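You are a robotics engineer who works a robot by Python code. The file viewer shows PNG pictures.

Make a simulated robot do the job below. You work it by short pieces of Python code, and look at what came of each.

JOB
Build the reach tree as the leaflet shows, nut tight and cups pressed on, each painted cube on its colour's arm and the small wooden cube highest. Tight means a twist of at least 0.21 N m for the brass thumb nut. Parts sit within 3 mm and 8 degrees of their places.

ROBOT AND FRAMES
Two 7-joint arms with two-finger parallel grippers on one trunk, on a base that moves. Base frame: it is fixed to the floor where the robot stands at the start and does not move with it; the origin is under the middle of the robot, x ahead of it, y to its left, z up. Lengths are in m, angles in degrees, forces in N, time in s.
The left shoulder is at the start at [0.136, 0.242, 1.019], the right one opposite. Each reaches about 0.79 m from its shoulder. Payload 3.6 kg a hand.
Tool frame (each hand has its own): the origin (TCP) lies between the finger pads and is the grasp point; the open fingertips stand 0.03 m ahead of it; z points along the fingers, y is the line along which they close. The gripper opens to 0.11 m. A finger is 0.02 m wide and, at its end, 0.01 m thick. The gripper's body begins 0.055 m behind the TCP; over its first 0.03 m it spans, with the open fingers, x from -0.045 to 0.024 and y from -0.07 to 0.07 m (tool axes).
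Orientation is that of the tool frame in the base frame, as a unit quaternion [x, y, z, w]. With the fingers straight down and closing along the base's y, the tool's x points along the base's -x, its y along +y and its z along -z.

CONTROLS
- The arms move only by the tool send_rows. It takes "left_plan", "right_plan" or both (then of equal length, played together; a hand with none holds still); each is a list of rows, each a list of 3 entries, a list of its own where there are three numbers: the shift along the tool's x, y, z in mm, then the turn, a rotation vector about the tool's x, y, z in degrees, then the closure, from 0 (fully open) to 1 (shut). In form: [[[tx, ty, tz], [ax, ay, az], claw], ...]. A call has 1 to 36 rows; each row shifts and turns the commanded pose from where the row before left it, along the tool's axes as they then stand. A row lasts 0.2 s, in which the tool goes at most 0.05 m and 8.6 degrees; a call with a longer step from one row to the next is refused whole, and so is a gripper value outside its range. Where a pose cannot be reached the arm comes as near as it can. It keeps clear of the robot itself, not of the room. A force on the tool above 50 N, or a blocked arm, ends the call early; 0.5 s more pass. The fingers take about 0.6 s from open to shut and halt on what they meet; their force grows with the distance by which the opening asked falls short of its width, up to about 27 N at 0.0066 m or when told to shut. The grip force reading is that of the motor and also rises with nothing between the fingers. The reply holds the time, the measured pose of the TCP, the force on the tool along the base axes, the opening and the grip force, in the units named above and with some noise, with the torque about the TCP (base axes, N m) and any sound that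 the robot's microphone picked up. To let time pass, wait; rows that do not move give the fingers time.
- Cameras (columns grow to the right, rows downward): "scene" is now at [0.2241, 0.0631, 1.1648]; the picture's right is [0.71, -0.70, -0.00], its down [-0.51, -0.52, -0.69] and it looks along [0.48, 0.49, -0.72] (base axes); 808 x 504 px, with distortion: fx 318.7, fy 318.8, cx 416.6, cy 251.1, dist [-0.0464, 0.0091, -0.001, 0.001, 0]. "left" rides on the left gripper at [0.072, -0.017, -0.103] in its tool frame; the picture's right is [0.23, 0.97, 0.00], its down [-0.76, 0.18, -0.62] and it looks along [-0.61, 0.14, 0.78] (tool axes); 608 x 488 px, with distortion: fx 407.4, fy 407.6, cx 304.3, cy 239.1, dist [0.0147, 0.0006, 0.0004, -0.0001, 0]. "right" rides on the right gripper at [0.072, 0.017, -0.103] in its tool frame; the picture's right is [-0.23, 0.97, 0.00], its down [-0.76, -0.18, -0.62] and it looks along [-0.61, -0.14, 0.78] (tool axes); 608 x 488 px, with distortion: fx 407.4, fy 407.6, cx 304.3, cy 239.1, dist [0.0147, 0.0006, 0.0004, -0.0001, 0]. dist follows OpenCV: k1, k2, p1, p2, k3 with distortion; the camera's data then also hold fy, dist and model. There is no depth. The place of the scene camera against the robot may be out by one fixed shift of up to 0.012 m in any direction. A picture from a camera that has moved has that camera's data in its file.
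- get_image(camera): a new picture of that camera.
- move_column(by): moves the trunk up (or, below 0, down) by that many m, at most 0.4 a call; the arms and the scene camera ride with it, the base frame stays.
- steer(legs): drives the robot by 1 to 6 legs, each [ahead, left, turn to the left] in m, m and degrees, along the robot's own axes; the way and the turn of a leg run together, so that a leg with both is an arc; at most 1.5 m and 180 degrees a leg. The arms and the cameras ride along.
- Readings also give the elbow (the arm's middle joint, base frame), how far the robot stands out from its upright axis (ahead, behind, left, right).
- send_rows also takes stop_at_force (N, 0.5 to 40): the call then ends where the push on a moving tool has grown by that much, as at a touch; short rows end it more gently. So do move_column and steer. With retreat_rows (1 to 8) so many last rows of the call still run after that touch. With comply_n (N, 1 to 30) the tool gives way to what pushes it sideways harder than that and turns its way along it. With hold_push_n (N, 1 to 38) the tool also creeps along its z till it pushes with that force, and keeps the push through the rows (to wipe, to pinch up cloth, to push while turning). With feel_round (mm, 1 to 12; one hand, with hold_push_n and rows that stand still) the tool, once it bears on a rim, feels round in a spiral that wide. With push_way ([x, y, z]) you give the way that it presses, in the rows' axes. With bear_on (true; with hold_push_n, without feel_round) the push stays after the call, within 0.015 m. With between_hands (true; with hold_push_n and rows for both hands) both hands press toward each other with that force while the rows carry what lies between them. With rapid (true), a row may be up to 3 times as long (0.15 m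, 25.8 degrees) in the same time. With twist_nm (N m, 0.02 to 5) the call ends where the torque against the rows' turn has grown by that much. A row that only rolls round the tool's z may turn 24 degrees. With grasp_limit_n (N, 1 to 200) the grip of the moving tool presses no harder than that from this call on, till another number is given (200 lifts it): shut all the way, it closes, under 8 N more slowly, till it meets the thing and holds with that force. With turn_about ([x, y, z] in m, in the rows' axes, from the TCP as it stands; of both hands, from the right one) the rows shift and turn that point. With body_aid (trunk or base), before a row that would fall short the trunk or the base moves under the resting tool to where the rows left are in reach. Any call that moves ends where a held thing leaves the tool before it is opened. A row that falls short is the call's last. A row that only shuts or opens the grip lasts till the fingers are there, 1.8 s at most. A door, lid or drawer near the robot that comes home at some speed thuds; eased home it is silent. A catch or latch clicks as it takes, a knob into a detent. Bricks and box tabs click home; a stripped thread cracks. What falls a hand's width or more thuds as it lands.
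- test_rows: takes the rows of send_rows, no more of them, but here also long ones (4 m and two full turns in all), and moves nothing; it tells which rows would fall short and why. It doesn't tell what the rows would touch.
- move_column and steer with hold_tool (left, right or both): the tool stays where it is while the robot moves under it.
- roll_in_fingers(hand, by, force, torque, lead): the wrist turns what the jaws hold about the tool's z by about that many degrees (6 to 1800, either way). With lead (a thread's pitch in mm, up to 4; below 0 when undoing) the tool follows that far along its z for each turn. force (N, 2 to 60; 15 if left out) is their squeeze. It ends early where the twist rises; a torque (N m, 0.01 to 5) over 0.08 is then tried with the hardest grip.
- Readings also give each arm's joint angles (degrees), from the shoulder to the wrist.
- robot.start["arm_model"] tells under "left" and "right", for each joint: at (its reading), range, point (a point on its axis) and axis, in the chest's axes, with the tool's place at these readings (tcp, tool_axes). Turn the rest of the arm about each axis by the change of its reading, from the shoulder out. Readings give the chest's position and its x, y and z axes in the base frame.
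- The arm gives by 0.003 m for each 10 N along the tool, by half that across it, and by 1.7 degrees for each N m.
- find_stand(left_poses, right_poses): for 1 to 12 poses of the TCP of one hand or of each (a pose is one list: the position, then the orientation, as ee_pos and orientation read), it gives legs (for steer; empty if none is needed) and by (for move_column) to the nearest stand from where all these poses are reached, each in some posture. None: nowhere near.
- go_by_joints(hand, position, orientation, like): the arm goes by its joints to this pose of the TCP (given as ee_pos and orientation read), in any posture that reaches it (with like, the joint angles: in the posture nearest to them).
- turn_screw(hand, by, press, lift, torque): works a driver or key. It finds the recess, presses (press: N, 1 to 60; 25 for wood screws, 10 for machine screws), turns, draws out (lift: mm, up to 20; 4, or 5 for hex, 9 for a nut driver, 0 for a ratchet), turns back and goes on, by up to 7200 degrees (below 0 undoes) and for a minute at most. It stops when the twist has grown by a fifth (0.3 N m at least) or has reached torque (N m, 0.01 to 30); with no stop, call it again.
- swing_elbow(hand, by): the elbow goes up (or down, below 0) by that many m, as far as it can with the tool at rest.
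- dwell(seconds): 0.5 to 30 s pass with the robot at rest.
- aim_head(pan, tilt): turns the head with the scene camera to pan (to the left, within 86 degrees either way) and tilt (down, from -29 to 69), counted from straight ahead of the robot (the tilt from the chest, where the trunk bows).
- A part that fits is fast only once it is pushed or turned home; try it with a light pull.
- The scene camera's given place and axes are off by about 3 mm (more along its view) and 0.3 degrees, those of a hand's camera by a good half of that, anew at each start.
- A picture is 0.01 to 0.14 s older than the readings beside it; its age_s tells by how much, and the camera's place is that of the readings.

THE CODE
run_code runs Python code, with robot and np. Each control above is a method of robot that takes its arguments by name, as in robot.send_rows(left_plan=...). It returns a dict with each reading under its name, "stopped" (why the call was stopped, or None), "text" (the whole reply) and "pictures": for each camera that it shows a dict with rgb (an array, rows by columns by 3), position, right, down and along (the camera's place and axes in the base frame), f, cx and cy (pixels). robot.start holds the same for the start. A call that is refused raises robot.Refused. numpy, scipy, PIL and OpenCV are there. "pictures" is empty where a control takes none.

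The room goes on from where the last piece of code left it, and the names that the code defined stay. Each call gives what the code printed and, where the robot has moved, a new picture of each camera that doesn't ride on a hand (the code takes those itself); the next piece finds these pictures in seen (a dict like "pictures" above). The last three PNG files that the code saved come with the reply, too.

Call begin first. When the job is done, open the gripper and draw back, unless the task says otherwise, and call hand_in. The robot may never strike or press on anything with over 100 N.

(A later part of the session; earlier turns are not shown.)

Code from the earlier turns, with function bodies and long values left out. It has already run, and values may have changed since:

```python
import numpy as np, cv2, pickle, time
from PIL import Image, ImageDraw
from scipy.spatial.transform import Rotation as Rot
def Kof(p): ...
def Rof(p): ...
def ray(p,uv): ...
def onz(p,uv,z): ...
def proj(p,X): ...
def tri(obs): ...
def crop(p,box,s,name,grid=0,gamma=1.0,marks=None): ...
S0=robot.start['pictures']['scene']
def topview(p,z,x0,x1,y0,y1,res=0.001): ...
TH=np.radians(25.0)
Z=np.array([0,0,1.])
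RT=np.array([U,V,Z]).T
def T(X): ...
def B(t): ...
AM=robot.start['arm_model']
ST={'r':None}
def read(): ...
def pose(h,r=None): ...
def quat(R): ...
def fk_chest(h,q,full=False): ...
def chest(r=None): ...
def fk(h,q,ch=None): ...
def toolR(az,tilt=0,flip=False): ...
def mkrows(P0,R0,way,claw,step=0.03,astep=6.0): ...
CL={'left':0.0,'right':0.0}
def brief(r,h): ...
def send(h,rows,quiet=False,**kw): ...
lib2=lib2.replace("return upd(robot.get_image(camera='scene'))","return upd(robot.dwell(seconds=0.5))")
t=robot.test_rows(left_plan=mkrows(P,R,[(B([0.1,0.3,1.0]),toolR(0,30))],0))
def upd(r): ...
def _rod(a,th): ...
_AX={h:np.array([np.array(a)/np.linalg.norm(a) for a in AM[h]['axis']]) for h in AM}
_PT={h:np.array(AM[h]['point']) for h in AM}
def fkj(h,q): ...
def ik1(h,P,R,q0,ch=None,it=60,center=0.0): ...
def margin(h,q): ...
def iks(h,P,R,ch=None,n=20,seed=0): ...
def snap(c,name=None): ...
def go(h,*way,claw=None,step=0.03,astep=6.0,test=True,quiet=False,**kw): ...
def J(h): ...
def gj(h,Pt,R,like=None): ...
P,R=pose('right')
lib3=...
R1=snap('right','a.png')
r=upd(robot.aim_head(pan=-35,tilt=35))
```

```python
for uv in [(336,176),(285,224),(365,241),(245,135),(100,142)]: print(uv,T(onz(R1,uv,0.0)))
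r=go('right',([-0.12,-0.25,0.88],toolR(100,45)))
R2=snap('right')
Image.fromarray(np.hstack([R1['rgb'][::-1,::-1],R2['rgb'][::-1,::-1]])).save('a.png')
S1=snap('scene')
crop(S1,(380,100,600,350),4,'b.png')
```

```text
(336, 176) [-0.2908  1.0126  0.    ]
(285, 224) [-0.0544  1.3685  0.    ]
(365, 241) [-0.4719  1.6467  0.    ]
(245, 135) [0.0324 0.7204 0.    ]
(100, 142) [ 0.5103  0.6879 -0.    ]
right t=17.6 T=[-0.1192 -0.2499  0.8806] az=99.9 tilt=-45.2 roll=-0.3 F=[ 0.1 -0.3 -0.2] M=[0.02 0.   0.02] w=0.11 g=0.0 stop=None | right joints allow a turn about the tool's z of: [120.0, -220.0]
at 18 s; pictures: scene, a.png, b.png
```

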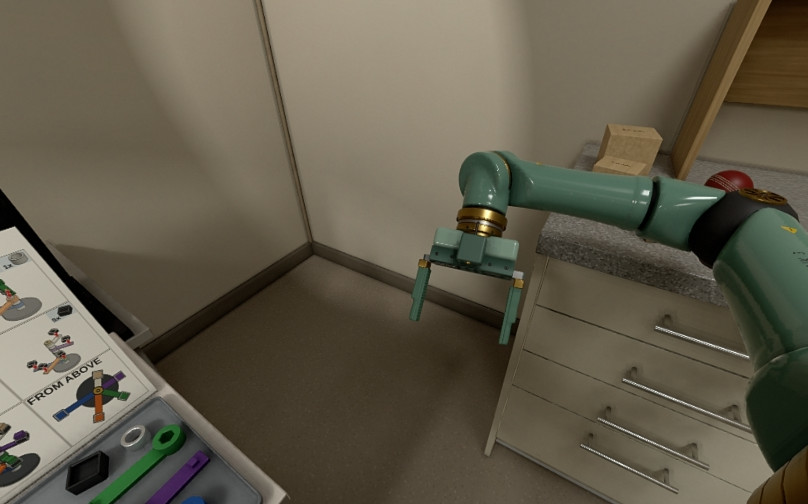

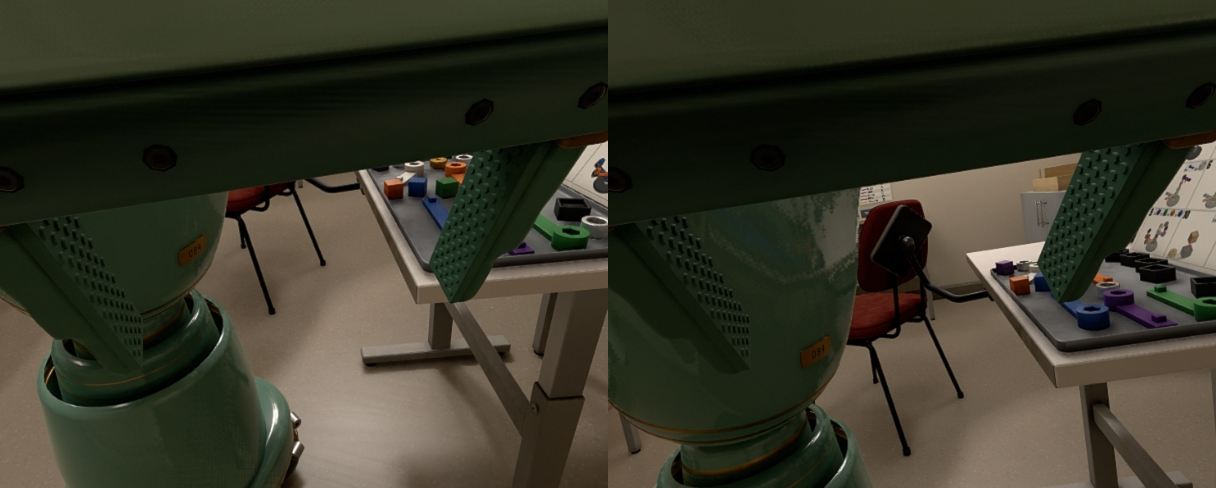

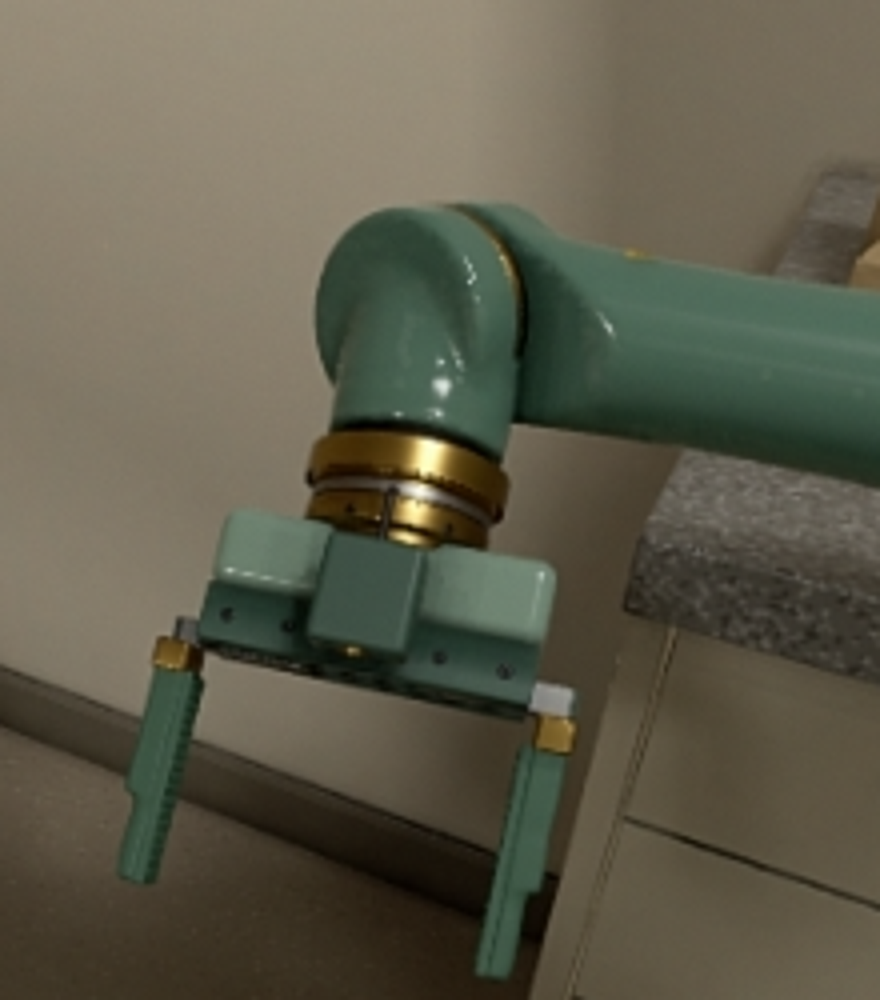

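```python
crop(R2,(200,160,400,320),5,'a.png',grid=20,gamma=0.6)
P,R=pose('left'); print(J('left'))
for o in iks('left',B([0.05,0.62,1.08]),toolR(-130,0)): print(o)
```

```text
[136.9  14.2  60.5 101.2  10.7 131.    5.8]
(array([146.181 ,  10.355 ,  64.7752,  98.8114,   8.8916, 122.1739, -87.6751]), np.float64(23.819034995210387), array([0.0545, 0.3371, 1.2088]))
(array([ 63.8706, 139.3897, -36.3932,  98.8014, -99.079 , 127.3308,   9.0361]), np.float64(7.610283869210065), array([-0.2293,  0.6176,  1.1942]))
(array([ 129.2175,   20.7009,   51.0964,   98.7972,  -47.8024, -157.2542, -169.    ]), np.float64(3.0), array([0.0994, 0.3707, 1.1315]))
at 18 s; pictures: a.png
```

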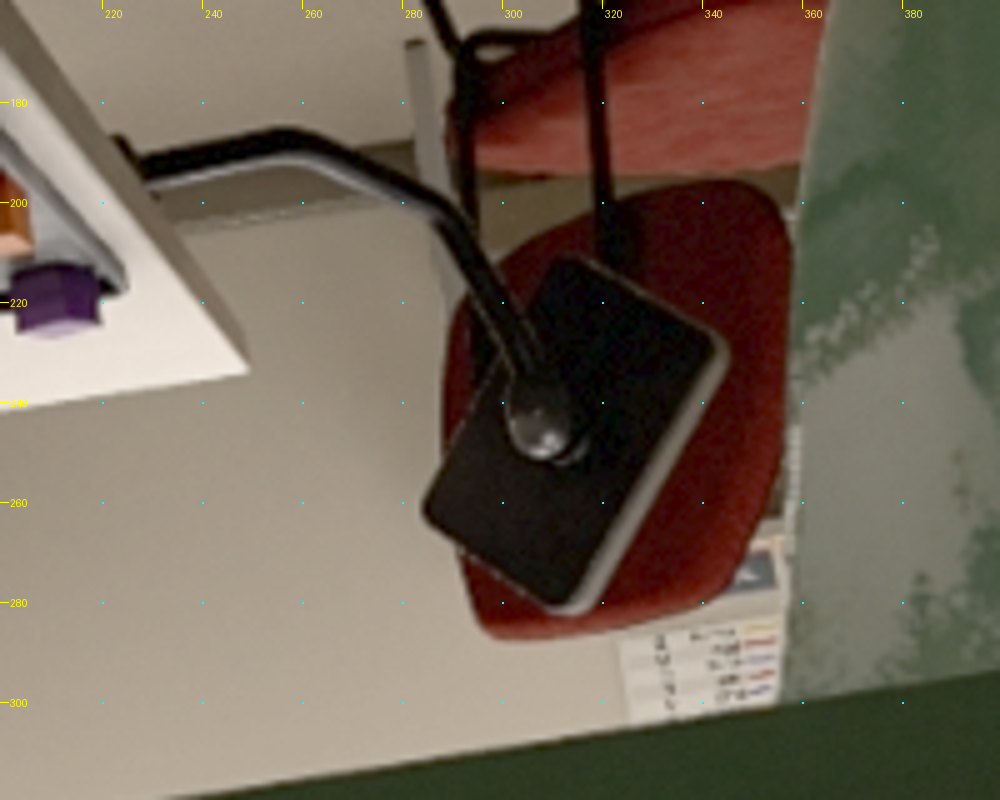

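```python
r=go('left',([0.05,0.62,1.06],toolR(-90,0)),([0.05,0.62,1.06],toolR(-150,0)))
print(J('left'))
L1=snap('left','a.png')
crop(L1,(0,0,608,300),2,'a.png',grid=50,gamma=0.7)
```

```text
left t=23.1 T=[0.0517 0.6205 1.0594] az=-150.0 tilt=0.1 roll=-0.1 F=[-0.2  0.6 -0.2] M=[-0.    0.02  0.02] w=0.1098 g=0.0 stop=None | left joints allow a turn about the tool's z of: [90.0, -320.0]
[154.2   6.8  75.  102.3  11.5 105.2 -92.1]
at 23 s; pictures: scene, a.png
```

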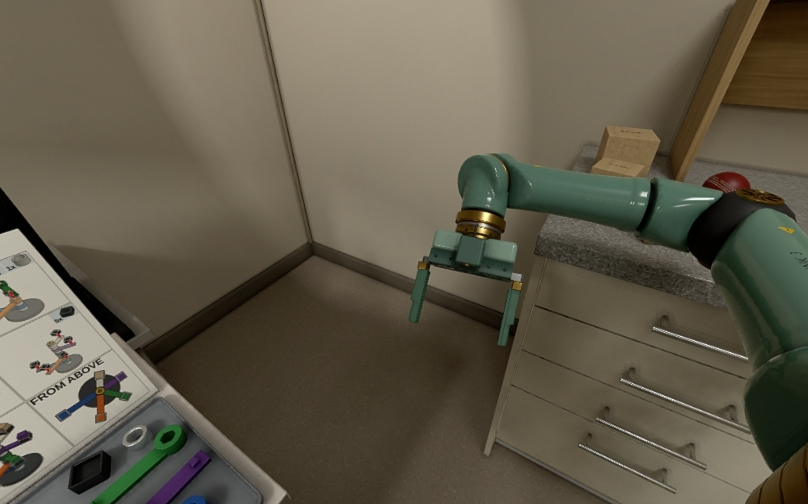

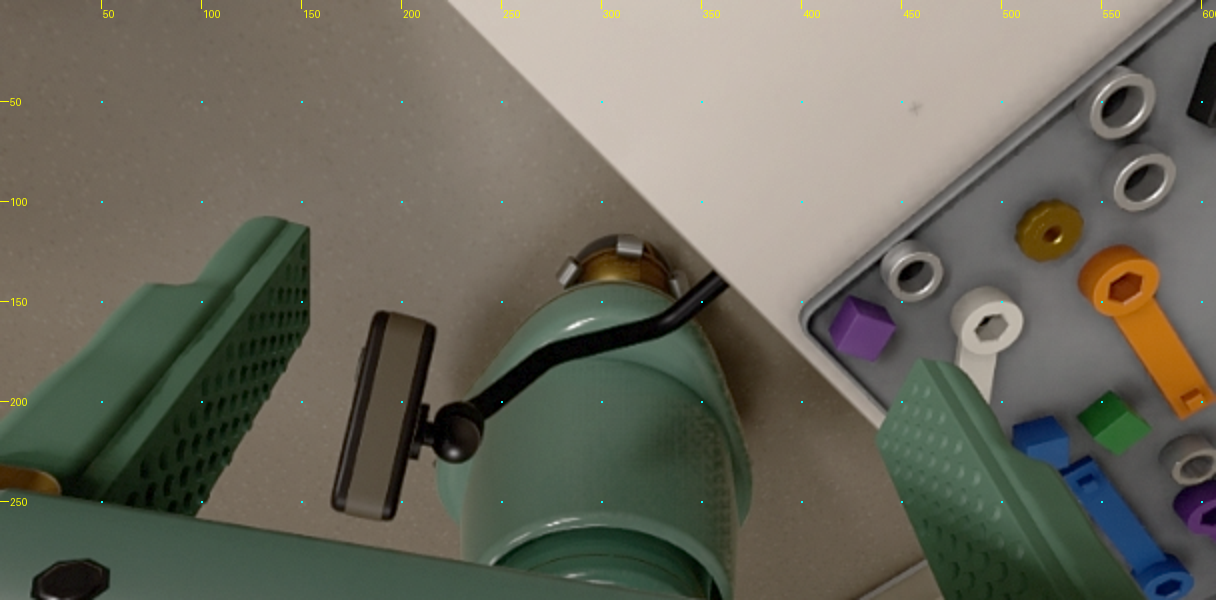

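```python
x=tri([(L1,(228,215)),(R2,(307,246))]); print('ball',T(x[0]),x[1])
for n,a,b in [('bend1',(333,162),(258,188)),('bend2',(272,177),(288,201)),('c1',(216,162),(284,262)),('c2',(195,258),(311,281))]:
    x=tri([(L1,a),(R2,b)]); print(n,T(x[0]),x[1])
for uv in [(186,156),(166,252)]: print(T(onz(L1,uv,0.83)))
for uv in [(345,231),(314,211)]:
    for z in (0.72,0.74,0.76): print(uv,z,T(onz(R2,uv,z)))
print('wheel',onz(L1,(312,118),0.05), T(onz(L1,(312,118),0.05)))
print('base side',onz(L1,(310,140),0.15),onz(L1,(310,180),0.2))
print(ST['r']['text'])
```

```text
ball [-0.1419  0.5571  0.8028] [array([-2.6,  3.5]), array([-1.9, -0.8])]
bend1 [-0.0581  0.468   0.6762] [array([-1.1,  0.9]), array([-0.9, -0.1])]
bend2 [-0.1176  0.5207  0.7021] [array([-0.5,  0.6]), array([-0.4, -0.1])]
c1 [-0.0834  0.6089  0.828 ] [array([-2.6,  3.1]), array([-1.5, -0.5])]
c2 [-0.1419  0.5764  0.8848] [array([-0.7,  1.2]), array([-0.4, -0.3])]
[-0.0916  0.6325  0.83  ]
[-0.2026  0.5856  0.83  ]
(345, 231) 0.72 [-0.3073  1.0737  0.72  ]
(345, 231) 0.74 [-0.2859  0.914   0.74  ]
(345, 231) 0.76 [-0.2646  0.7543  0.76  ]
(314, 211) 0.72 [-0.1774  0.5955  0.72  ]
(314, 211) 0.74 [-0.1704  0.4885  0.74  ]
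(314, 211) 0.76 [-0.1633  0.3815  0.76  ]
wheel [0.1279 0.2245 0.05  ] [-0.208   0.3491  0.05  ]
base side [0.1145 0.2083 0.15  ] [0.0804 0.1221 0.2   ]
t: 23.1
left_ee_pos: [0.2486, 0.5802, 1.0594]
left_orientation: [0.887, 0.462, 0.0, -0.001]
left_wrist_force: [-0.4, 0.5, -0.2]
left_ft_torque: [-0.01, 0.02, 0.02]
left_gripper_width: 0.1098
left_finger_force: 0.0
left_joint angles: [154.2, 6.8, 75.0, 102.3, 11.5, 105.2, -92.1]
left_elbow: [0.3461, 0.3074, 1.2413]
right_ee_pos: [0.4614, -0.2809, 0.8807]
right_orientation: [0.819, -0.426, -0.338, -0.179]
right_wrist_force: [-0.1, 0.9, 0.7]
right_ft_torque: [0.01, 0.0, 0.01]
right_gripper_width: 0.11
right_finger_force: 0.1
right_joint angles: [104.4, 68.2, -85.4, 100.4, -83.5, 112.8, 51.3]
right_elbow: [0.2806, -0.5205, 1.0118]
left joints allow a turn about the tool's z of: [90.0, -320.0]
trunk travel left (down, up): [-0.139, 0.624]
robot x, y, heading: [-0.0017, 0.0028, 0.0]
stands out: [0.591, 0.27, 0.674, 0.586]
chest position: [0.1176, -0.0007, 1.0265]
chest axes: [[0.9457, 0.0, -0.3251], [0.0, 1.0, 0.0], [0.3251, 0.0, 0.9457]]
head pan, tilt: [-34.9, 34.9]
at 23 s; pictures: none, as the robot has not moved
```

```python
def brief(r,h):
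    P,R=pose(h,r); Rt=RT.T@R
    az=np.degrees(np.arctan2(-Rt[0,1],Rt[1,1])); a=np.radians(az); tl=np.degrees(np.arctan2(Rt[0,2]*np.cos(a)+Rt[1,2]*np.sin(a),-Rt[2,2]))
    s=f"{h} t={r['t']} T={T(P)} az={az:.1f} tilt={tl:.1f} roll={np.degrees(np.arcsin(Rt[2,1])):.1f} F={np.round(np.array(r.get(h+'_mean force',r[h+'_wrist_force']))@RT,1)} M={np.round(np.array(r[h+'_ft_torque'])@RT,2)} w={r[h+'_gripper_width']} g={r[h+'_finger_force']} el={np.round(T(r[h+'_elbow']),2)} stop={r['stopped']}"
    known=('t:','left_','right_','trunk travel','robot x','stands out','chest ','head pan','left joints allow','right joints allow')
    ex=[l for l in r['text'].split('\n') if not l.startswith(known)]
    print(s,*ex,sep=' | ')
r=upd(robot.aim_head(pan=20,tilt=42))
r=go('right',([-0.08,-0.1,0.92],toolR(50,45)),([0.08,0.08,0.9],toolR(10,45)))
print(J('right'))
A1=snap('right')
Image.fromarray(A1['rgb'][::-1,::-1]).resize((1216,976),Image.BICUBIC).save('a.png')
```

```text
Traceback (most recent call last):
  File "code14", line 10, in <module>
    r=go('right',([-0.08,-0.1,0.92],toolR(50,45)),([0.08,0.08,0.9],toolR(10,45)))
RuntimeError: right hand would fall short: row 8, 9, 10 (row 8: joint 5, 7 at its end (1 is at the shoulder); short by 0.023 m and 4.0 degrees; another posture of the arm reaches the last pose; with body_aid the robot looks for a place from which the rows are in reach)
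at 25 s; pictures: scene
```

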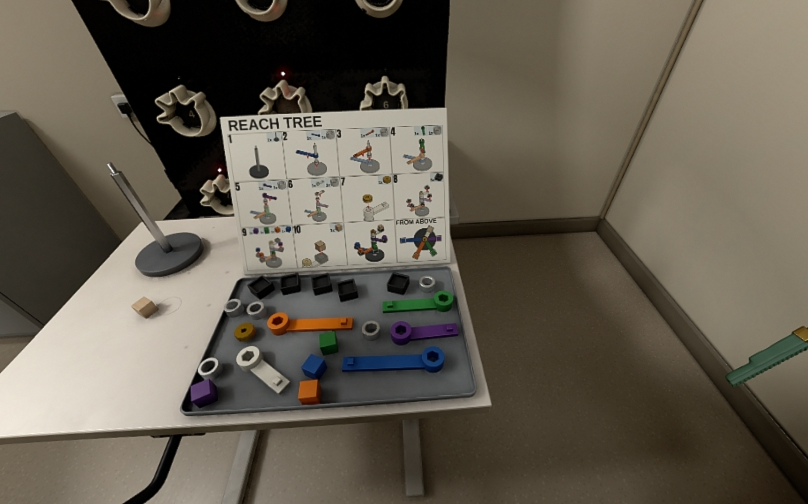

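```python
for Pt,R in [([0.08,0.08,0.9],toolR(10,45)),([0.12,0.3,0.9],toolR(15,45)),([0.12,0.15,0.88],toolR(0,0)),([0.12,0.15,0.8],toolR(0,45,True))]:
    print(Pt)
    for o in iks('right',B(Pt),R,n=25): print('  ',np.round(o[0]),round(o[1]),o[2])
```

```text
[0.08, 0.08, 0.9]
   [  87.    3.  -68.  115.   74. -117.   96.] 26 [-0.1286 -0.1938  0.9108]
   [ 134.    5. -109.  115. -142.   67. -105.] 22 [-0.1368 -0.197   1.1452]
   [  62.  -12.  -49.  115.   63. -138.   80.] 11 [-0.1645 -0.0907  0.812 ]
   [ 53. -20. -43. 115. 125. 140. 140.] 3 [-0.1842 -0.0388  0.7947]
[0.12, 0.3, 0.9]
[0.12, 0.15, 0.88]
[0.12, 0.15, 0.8]
   [  81.  -10.  -82.   93.   54. -107.  -77.] 13 [-0.1201 -0.1142  0.8806]
   [ 121.  -17. -116.   93. -151.   74.   85.] 6 [-0.0892 -0.0946  1.0699]
   [ 54. -19. -60.  93. 137. 112.   3.] 4 [-0.1855 -0.0367  0.7938]
at 25 s; pictures: none, as the robot has not moved
```

```python
lib4 = r'''
def rodv(a,th):
    K=np.array([[0,-a[2],a[1]],[a[2],0,-a[0]],[-a[1],a[0],0]]); th=np.asarray(th)[...,None,None]
    return np.eye(3)+np.sin(th)*K+(1-np.cos(th))*(K@K)
def _sp1(w,u,v):
    up=u-(u@w)[...,None]*w; vp=v-(v@w)[...,None]*w
    return np.arctan2(np.cross(up,vp)@w,(up*vp).sum(-1))
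def _dec(R,w1,w2,w3,sg):
    u=w3; v=R@w3; c=w1@w2; n=np.cross(w1,w2)
    al=(c*(w2@u)-v@w1)/(c*c-1); be=(c*(v@w1)-w2@u)/(c*c-1)
    g2=(1-al*al-be*be-2*al*be*c)/(n@n); ok=g2>=0; g=sg*np.sqrt(np.maximum(g2,0))
    z=al[:,None]*w1+be[:,None]*w2+g[:,None]*n
    t2=_sp1(w2,np.broadcast_to(u,z.shape),z); t1=_sp1(w1,z,v)
    R3=np.swapaxes(rodv(w1,t1)@rodv(w2,t2),1,2)@R
    e=np.cross(w3,w2); e/=np.linalg.norm(e); t3=_sp1(w3,np.broadcast_to(e,z.shape),R3@e)
    return np.c_[t1,t2,t3],ok
PSI=np.radians(np.arange(-180,180,5.))
def aik(h,P,R,ch=None,psi=PSI):
    """all postures: returns q (n,7), margin, elbow(base), wrist(base), shoulder(base)"""
    c,Rc=ch or chest(); Pc=Rc.T@(P-c); Rcc=Rc.T@R; ax=_AX[h]; pt=_PT[h]; m=AM[h]
    R0=np.array(m['tool_axes']).T; S=pt[1]; W0=pt[5]; E0=pt[3]
    Wd=Pc+Rcc@(R0.T@(W0-np.array(m['tcp']))); d=np.linalg.norm(Wd-S)
    none=(np.zeros((0,7)),np.zeros(0),np.zeros((0,3)),c+Rc@Wd,c+Rc@S)
    q4=np.linspace(2,144,143); Ws=E0+rodv(ax[3],np.radians(q4-m['at'][3]))@(W0-E0); ds=np.linalg.norm(Ws-S,axis=1)
    i0=ds.argmax()
    if d>ds[i0] or d<ds[-1]: return none
    a4=np.interp(-d,-ds[i0:],q4[i0:]); R4=rodv(ax[3],np.radians(a4-m['at'][3])); W1=E0+R4@(W0-E0)
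    u=(W1-S)/np.linalg.norm(W1-S); v=(Wd-S)/d; k=np.cross(u,v); s=np.linalg.norm(k)
    Ra=rodv(k/s,np.arctan2(s,u@v)); Rs=rodv(v,psi)@Ra
    Rw=np.swapaxes(Rs@R4,1,2)@(Rcc@R0.T); E=S+Rs@(E0-S)
    rg=np.array(m['range']); mid=rg.mean(1); Q=[];EE=[]
    for s1 in (1,-1):
        ta,oa=_dec(Rs,ax[0],ax[1],ax[2],s1)
        for s2 in (1,-1):
            tb,ob=_dec(Rw,ax[4],ax[5],ax[6],s2)
            q=np.degrees(np.c_[ta,np.zeros(len(ta)),tb])+np.array(m['at']); q[:,3]=a4
            q=(q-mid+180)%360-180+mid; ok=oa&ob; Q.append(q[ok]); EE.append(E[ok])
    Q=np.vstack(Q); EE=np.vstack(EE); mg=np.minimum(Q-rg[:,0],rg[:,1]-Q).min(1); ok=mg>0
    return Q[ok],mg[ok],EE[ok]@Rc.T+c,c+Rc@Wd,c+Rc@S
def stand(u,v,hd,bow=19.1,lift=0):
    a=np.radians(hd)+TH; b=np.radians(bow); Rz=_rod(Z,a); Rb=_rod(np.array([0,1.,0]),b)
    return B([u,v,0])+Rz@np.array([0.368*np.sin(b),0,0.678+0.368*np.cos(b)+lift]),Rz@Rb
BOXES={'screen':([-0.215,0.54,0.70],[-0.08,0.65,0.895]),'leaf':([0.30,0.0,0.7],[0.38,0.44,1.0]),'table':([0,0,0.68],[0.52,0.77,0.735])}
def segbox(A,Bp,box,n=8):
    t=np.linspace(0,1,n)[:,None,None]; X=A*(1-t)+Bp*t
    lo,hi=np.array(box[0]),np.array(box[1]); d=np.maximum(np.maximum(lo-X,X-hi),0)
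    return np.linalg.norm(d,axis=-1).min(0)
def clear(S,E,W):
    S=T(S)[None];E=T(E);W=T(W)[None]
    if E.ndim==1: E=E[None]
    return np.min([np.minimum(segbox(S,E,b)-0.055,segbox(E,W,b)-0.045) for b in BOXES.values()],axis=0)
def best(h,Pt,R,ch=None,show=False,mincl=0.03):
    Q,mg,E,W,S=aik(h,B(Pt),R,ch)
    if not len(Q): return -1
    cl=clear(S,E,W); ok=(cl>mincl)&(Q[:,0]>20)&(np.abs(Q[:,1])<95)
    if show:
        for sg in (1,-1):
            k=np.where(ok&(np.sign(Q[:,5])==sg))[0]
            if len(k):
                i=k[mg[k].argmax()]; print('  ',np.round(Q[i]),'mg',round(mg[i]),'el',np.round(T(E[i]),2),'cl',round(cl[i],3),'n',len(k))
    return int(mg[ok].max()) if ok.any() else -1
'''
open('lib4.py','w').write(lib4); exec(lib4)
best('right',[0.08,0.08,0.9],toolR(10,45),show=True)
print(stand(-0.419,0.203,-25),chest())
post=[0.372,0.618]
t0=time.time()
for u,v,hd in [(-0.419,0.2,-25),(-0.3,0.15,-25),(-0.3,0.15,-10),(-0.3,0.25,0),(-0.25,0.25,0),(-0.25,0.28,20),(-0.25,0.28,30),(-0.25,0.25,45)]:
    ch=stand(u,v,hd); print((u,v,hd))
    for h in ('left','right'):
        mv=lambda P:max(best(h,P,toolR(az,0),ch) for az in (0,90,180,270))
        print('  ',h,'post vert',mv(post+[0.98]),mv(post+[0.78]),'tilt',[best(h,post+[z],toolR(az,45,True),ch) for az in (0,40) for z in (0.95,0.75)],'tray',[mv([a,b,0.75]) for a,b in [(0.07,0.08),(0.25,0.06),(0.15,0.2),(0.25,0.25),(0.05,0.42),(0.25,0.4)]],'mid',mv([0.16,0.58,0.98]),mv([0.16,0.58,0.78]))
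print(time.time()-t0)
```

```text
[ 140.    3. -113.  115. -139.   61.  -99.] mg 25 el [-0.14 -0.18  1.17] cl 0.259 n 25
   [ 128.    6. -104.  115.   76.  -74.  110.] mg 29 el [-0.13 -0.21  1.12] cl 0.259 n 34
(array([0.1189, 0.0029, 1.0257]), array([[ 0.9449,  0.    ,  0.3272],
       [ 0.    ,  1.    ,  0.    ],
       [-0.3272,  0.    ,  0.9449]])) (array([ 0.1177, -0.0007,  1.0265]), array([[ 0.9456,  0.    ,  0.3252],
       [ 0.    ,  1.    ,  0.    ],
       [-0.3252,  0.    ,  0.9456]]))
(-0.419, 0.2, -25)
   left post vert -1 -1 tilt [49, 55, 63, 68] tray [33, -1, 32, -1, 3, -1] mid 31 35
   right post vert -1 -1 tilt [-1, -1, -1, -1] tray [18, -1, -1, -1, -1, -1] mid -1 -1
(-0.3, 0.15, -25)
   left post vert 40 50 tilt [45, 43, 30, 8] tray [8, -1, 3, -1, -1, -1] mid 32 25
   right post vert -1 -1 tilt [-1, -1, -1, -1] tray [18, -1, -1, -1, -1, -1] mid -1 -1
(-0.3, 0.15, -10)
   left post vert 37 50 tilt [47, 37, 43, 48] tray [24, -1, 18, -1, -1, -1] mid 17 24
   right post vert -1 -1 tilt [-1, -1, -1, -1] tray [22, -1, 13, -1, -1, -1] mid -1 -1
(-0.3, 0.25, 0)
   left post vert 37 49 tilt [42, 46, 45, 50] tray [4, -1, 27, -1, -1, -1] mid 27 20
   right post vert -1 -1 tilt [-1, -1, -1, -1] tray [2, -1, 29, -1, 4, -1] mid -1 -1
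(-0.25, 0.25, 0)
   left post vert 36 48 tilt [30, 34, 32, 37] tray [2, -1, 27, -1, -1, -1] mid 17 10
   right post vert -1 -1 tilt [-1, -1, -1, -1] tray [-1, -1, 19, -1, 1, -1] mid -1 -1
(-0.25, 0.28, 20)
   left post vert 22 29 tilt [49, 52, 41, 40] tray [-1, -1, -1, -1, 11, -1] mid 34 27
   right post vert -1 -1 tilt [-1, -1, 20, 3] tray [-1, -1, -1, -1, 21, -1] mid 8 9
(-0.25, 0.28, 30)
   left post vert -1 -1 tilt [38, 36, 23, 21] tray [-1, -1, -1, -1, 21, -1] mid 40 39
   right post vert -1 -1 tilt [20, 18, 38, -1] tray [-1, -1, -1, -1, 11, -1] mid 24 22
(-0.25, 0.25, 45)
   left post vert -1 -1 tilt [11, 5, -1, -1] tray [-1, -1, -1, -1, 15, -1] mid 23 24
   right post vert 35 9 tilt [42, 30, 41, -1] tray [-1, -1, -1, -1, 3, -1] mid 41 27
2.0832161903381348
at 25 s; pictures: none, as the robot has not moved
```

```python
items=dict(sp1=(363,236),sp2=(380,244),sp3=(333,281),sp4=(478,298),sp5=(548,274),nut=(367,261),cup1=(389,226),cup2=(415,230),cup3=(443,239),cup4=(465,253),cup5=(517,263),
 ohub=(396,263),whub=(365,284),ghub=(561,297),phub=(507,312),bhub=(533,349),cp=(324,297),cg=(436,294),cb=(418,311),co=(409,330),cw=(296,212))
IT={k:T(onz(S0,v,0.733)) for k,v in items.items()}
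for k,v in dict(ost=(455,283),wst=(383,315),gst=(503,283),pst=(559,328),bst=(451,322)).items(): IT[k]=T(onz(S0,v,0.722))
for k,v in IT.items(): print(k,v)
S2=snap('scene')
for n,a,b in [('TL',(399,63),(221,117)),('TR',(637,92),(445,108)),('BL',(379,213),(244,274)),('BR',(578,263),(452,265))]:
    print(n,T(onz(S0,a,0.995 if n[0]=='T' else 0.712)),T(onz(S2,b,0.995 if n[0]=='T' else 0.712)))
BOXES={'screen':([-0.215,0.54,0.70],[-0.08,0.65,0.895]),'leaf0':([0.295,0.0,0.7],[0.40,0.44,0.8]),'leaf1':([0.32,0.0,0.8],[0.40,0.44,0.9]),'leaf2':([0.345,0.0,0.9],[0.40,0.44,1.0]),'table':([0,0,0.68],[0.52,0.77,0.735])}
keys=['sp1','sp3','sp4','sp5','cup1','cup5','bst','gst','pst','co','cp']
for u,v,hd in [(-0.35,0.1,-15),(-0.33,0.1,-25),(-0.33,0.15,-25),(-0.33,0.2,-30),(-0.33,0.05,-10),(-0.3,0.05,-10),(-0.3,0.2,-15)]:
    ch=stand(u,v,hd); h='left'
    mv=lambda P:max(best(h,P,toolR(az,0),ch,mincl=0.01) for az in (0,90,180,270))
    print((u,v,hd),'post',mv(post+[0.98]),mv(post+[0.78]),[best(h,post+[z],toolR(az,45,True),ch) for az in (20,) for z in (0.95,0.75)],{k:mv([IT[k][0],IT[k][1],0.75]) for k in keys})
```

```text
sp1 [0.1966 0.4187 0.733 ]
sp2 [0.1882 0.3781 0.733 ]
sp3 [0.0782 0.4161 0.733 ]
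sp4 [0.1308 0.1743 0.733 ]
sp5 [0.2238 0.0698 0.733 ]
nut [0.1403 0.3818 0.733 ]
cup1 [0.2411 0.3828 0.733 ]
cup2 [0.2484 0.3293 0.733 ]
cup3 [0.2433 0.2694 0.733 ]
cup4 [0.222 0.22  0.733]
cup5 [0.2308 0.1252 0.733 ]
ohub [0.1544 0.3305 0.733 ]
whub [0.0918 0.3614 0.733 ]
ghub [0.1803 0.0451 0.733 ]
phub [0.1203 0.1248 0.733 ]
bhub [0.0699 0.0782 0.733 ]
cp [0.0436 0.4128 0.733 ]
cg [0.1145 0.2415 0.733 ]
cb [0.073 0.258 0.733]
co [0.0364 0.259  0.733 ]
cw [0.2127 0.5875 0.733 ]
ost [0.1562 0.2197 0.722 ]
wst [0.0527 0.3107 0.722 ]
gst [0.1855 0.1406 0.722 ]
pst [0.1268 0.0415 0.722 ]
bst [0.0787 0.2043 0.722 ]
TL [0.3709 0.4042 0.995 ] [0.371  0.3971 0.995 ]
TR [0.3773 0.028  0.995 ] [0.3717 0.0268 0.995 ]
BL [0.2936 0.4317 0.712 ] [0.2903 0.4339 0.712 ]
BR [0.292  0.0131 0.712 ] [0.2798 0.0098 0.712 ]
(-0.35, 0.1, -15) post -1 -1 [44, 56] {'sp1': 30, 'sp3': 6, 'sp4': 16, 'sp5': 48, 'cup1': 38, 'cup5': 43, 'bst': 4, 'gst': 31, 'pst': 32, 'co': -1, 'cp': -1}
(-0.33, 0.1, -25) post -1 26 [51, 44] {'sp1': 23, 'sp3': 1, 'sp4': 3, 'sp5': 32, 'cup1': 22, 'cup5': 28, 'bst': -1, 'gst': 17, 'pst': 18, 'co': -1, 'cp': -1}
(-0.33, 0.15, -25) post 37 48 [45, 39] {'sp1': 18, 'sp3': -1, 'sp4': 8, 'sp5': 39, 'cup1': 26, 'cup5': 33, 'bst': -1, 'gst': 22, 'pst': 26, 'co': -1, 'cp': -1}
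(-0.33, 0.2, -30) post 39 53 [39, 38] {'sp1': 13, 'sp3': -1, 'sp4': 9, 'sp5': 41, 'cup1': 21, 'cup5': 34, 'bst': -1, 'gst': 23, 'pst': 30, 'co': -1, 'cp': -1}
(-0.33, 0.05, -10) post -1 -1 [42, 45] {'sp1': 33, 'sp3': 9, 'sp4': 13, 'sp5': 43, 'cup1': 40, 'cup5': 39, 'bst': 1, 'gst': 27, 'pst': 27, 'co': -1, 'cp': 3}
(-0.3, 0.05, -10) post -1 -1 [43, 49] {'sp1': 16, 'sp3': 4, 'sp4': 7, 'sp5': 36, 'cup1': 33, 'cup5': 32, 'bst': -1, 'gst': 21, 'pst': 22, 'co': -1, 'cp': -1}
(-0.3, 0.2, -15) post 32 49 [34, 39] {'sp1': 14, 'sp3': -1, 'sp4': 19, 'sp5': 35, 'cup1': 24, 'cup5': 45, 'bst': 7, 'gst': 34, 'pst': 29, 'co': -1, 'cp': -1}
at 25 s; pictures: none, as the robot has not moved
```

```python
best('right',[-0.02,-0.12,0.95],toolR(10,45),show=True)
def pick_q(h,Pt,R,sg=None,near=None,mincl=0.03,ch=None,elmin=None):
    Q,mg,E,W,S=aik(h,B(Pt),R,ch); cl=clear(S,E,W); ok=(cl>mincl)&(Q[:,0]>20)&(np.abs(Q[:,1])<100)
    if sg: ok&=np.sign(Q[:,5])==sg
    if elmin: ok&=E[:,2]>elmin
    k=np.where(ok)[0]
    sc=np.minimum(mg[k],35)-(0 if near is None else 0.1*np.abs(Q[k]-near).sum(1))
    return Q[k[sc.argmax()]]
q=pick_q('right',[-0.02,-0.12,0.95],toolR(10,45),1); print(q)
r=gj('right',[-0.02,-0.12,0.95],toolR(10,45),q)
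r=go('right',([0.10,0.08,0.89],toolR(10,45)))
print(J('right'))
A1=snap('right')
Image.fromarray(A1['rgb'][::-1,::-1]).resize((1216,976),Image.BICUBIC).save('a.png')
```

```text
[ 161.   46. -132.  140. -126.   45. -120.] mg 4 el [-0.34 -0.33  1.19] cl 0.362 n 16
   [ 161.   46. -132.  140.   78.  -45.   84.] mg 4 el [-0.34 -0.33  1.19] cl 0.362 n 21
[ 161.2117   45.5606 -132.0011  139.6878 -125.5392   44.8322 -119.8225]
right t=28.1 T=[-0.0183 -0.1195  0.9496] az=10.3 tilt=44.8 roll=-0.3 F=[-0.1  0.3  0.1] M=[0.   0.03 0.02] w=0.11 g=0.1 el=[-0.34 -0.33  1.19] stop=None
[ 160.2   46.7 -129.9  139.7 -124.6   46.8 -122.4]
right t=30.2 T=[0.0986 0.0811 0.8923] az=9.8 tilt=45.0 roll=0.2 F=[0.  0.3 0.3] M=[ 0.04  0.02 -0.01] w=0.11 g=0.0 el=[-0.14 -0.18  1.15] stop=None
[ 135.4    2.3 -112.9  111.2 -139.8   61.2 -102.4]
at 30 s; pictures: scene, a.png
```

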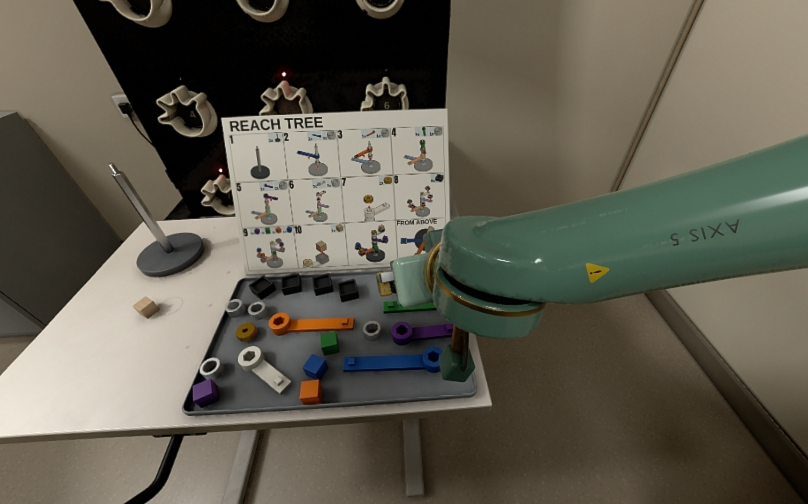

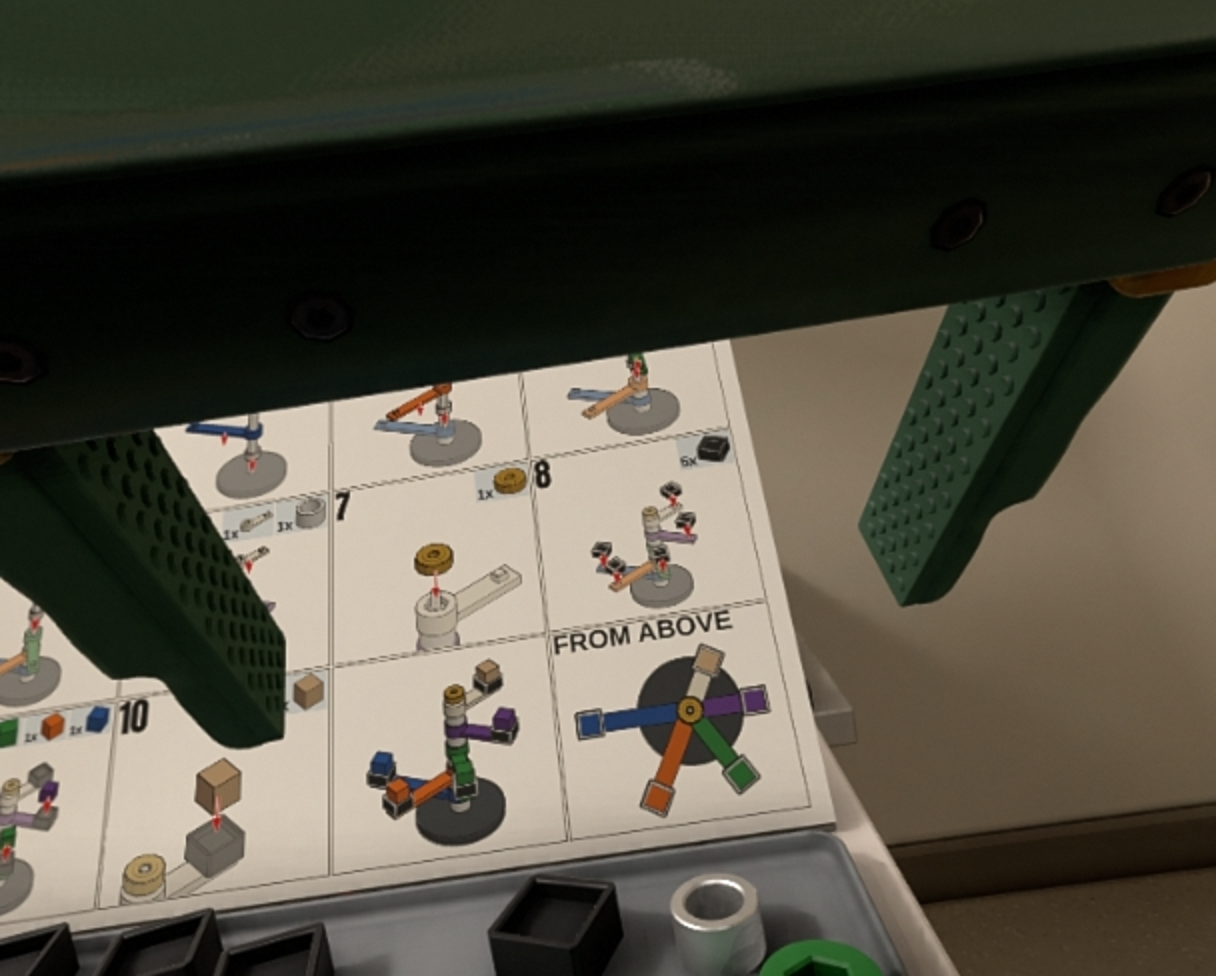

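```python
def leafview(p,v0=0.0,v1=0.44,s0=0,s1=0.30,res=0.0003):
    a=np.array([0.292,0,0.712]); d=np.array([0.08,0,0.283]); d/=np.linalg.norm(d)
    ss=np.arange(s1,s0,-res); vs=np.arange(v1,v0,-res); Sg,Vg=np.meshgrid(ss,vs,indexing='ij')
    P=a+Sg.ravel()[:,None]*d+Vg.ravel()[:,None]*np.array([0,1,0])
    uv=proj(p,B(P)).reshape(Sg.shape+(2,)).astype(np.float32)
    return cv2.remap(p['rgb'],uv[...,0],uv[...,1],cv2.INTER_CUBIC)
r=go('right',([0.19,0.10,0.87],toolR(10,50)))
A2=snap('right')
r=go('right',([0.21,0.12,0.97],toolR(10,55)))
A3=snap('right')
r=go('right',([0.20,0.24,0.96],toolR(30,55)))
A4=snap('right'); print(J('right'))
Image.fromarray(leafview(A2,0.0,0.28,0,0.2,0.0002)).save('a.png')
Image.fromarray(leafview(A3,0.0,0.28,0.09,0.29,0.0002)).save('b.png')
Image.fromarray(leafview(A4,0.16,0.44,0.05,0.29,0.0002)).save('c.png')
```

```text
right t=31.7 T=[0.1894 0.0964 0.8689] az=9.8 tilt=50.2 roll=-0.0 F=[ 0.3 -0.6  0.9] M=[0.06 0.01 0.02] w=0.11 g=0.1 el=[-0.11 -0.15  1.1 ] stop=None
right t=33.0 T=[0.2117 0.1203 0.9724] az=10.1 tilt=55.0 roll=0.2 F=[ 0.4  0.6 -0.9] M=[0.05 0.01 0.  ] w=0.11 g=0.0 el=[-0.12 -0.13  1.15] stop=None
right t=34.5 T=[0.1995 0.2426 0.9589] az=29.5 tilt=54.8 roll=-0.1 F=[-0.1 -0.  -0.2] M=[0.04 0.03 0.01] w=0.11 g=0.1 el=[-0.1  -0.06  1.12] stop=None
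[ 129.7  -20.3 -104.2   70.4 -120.    41.6 -132.5]
at 34 s; pictures: scene, a.png, b.png, c.png
```

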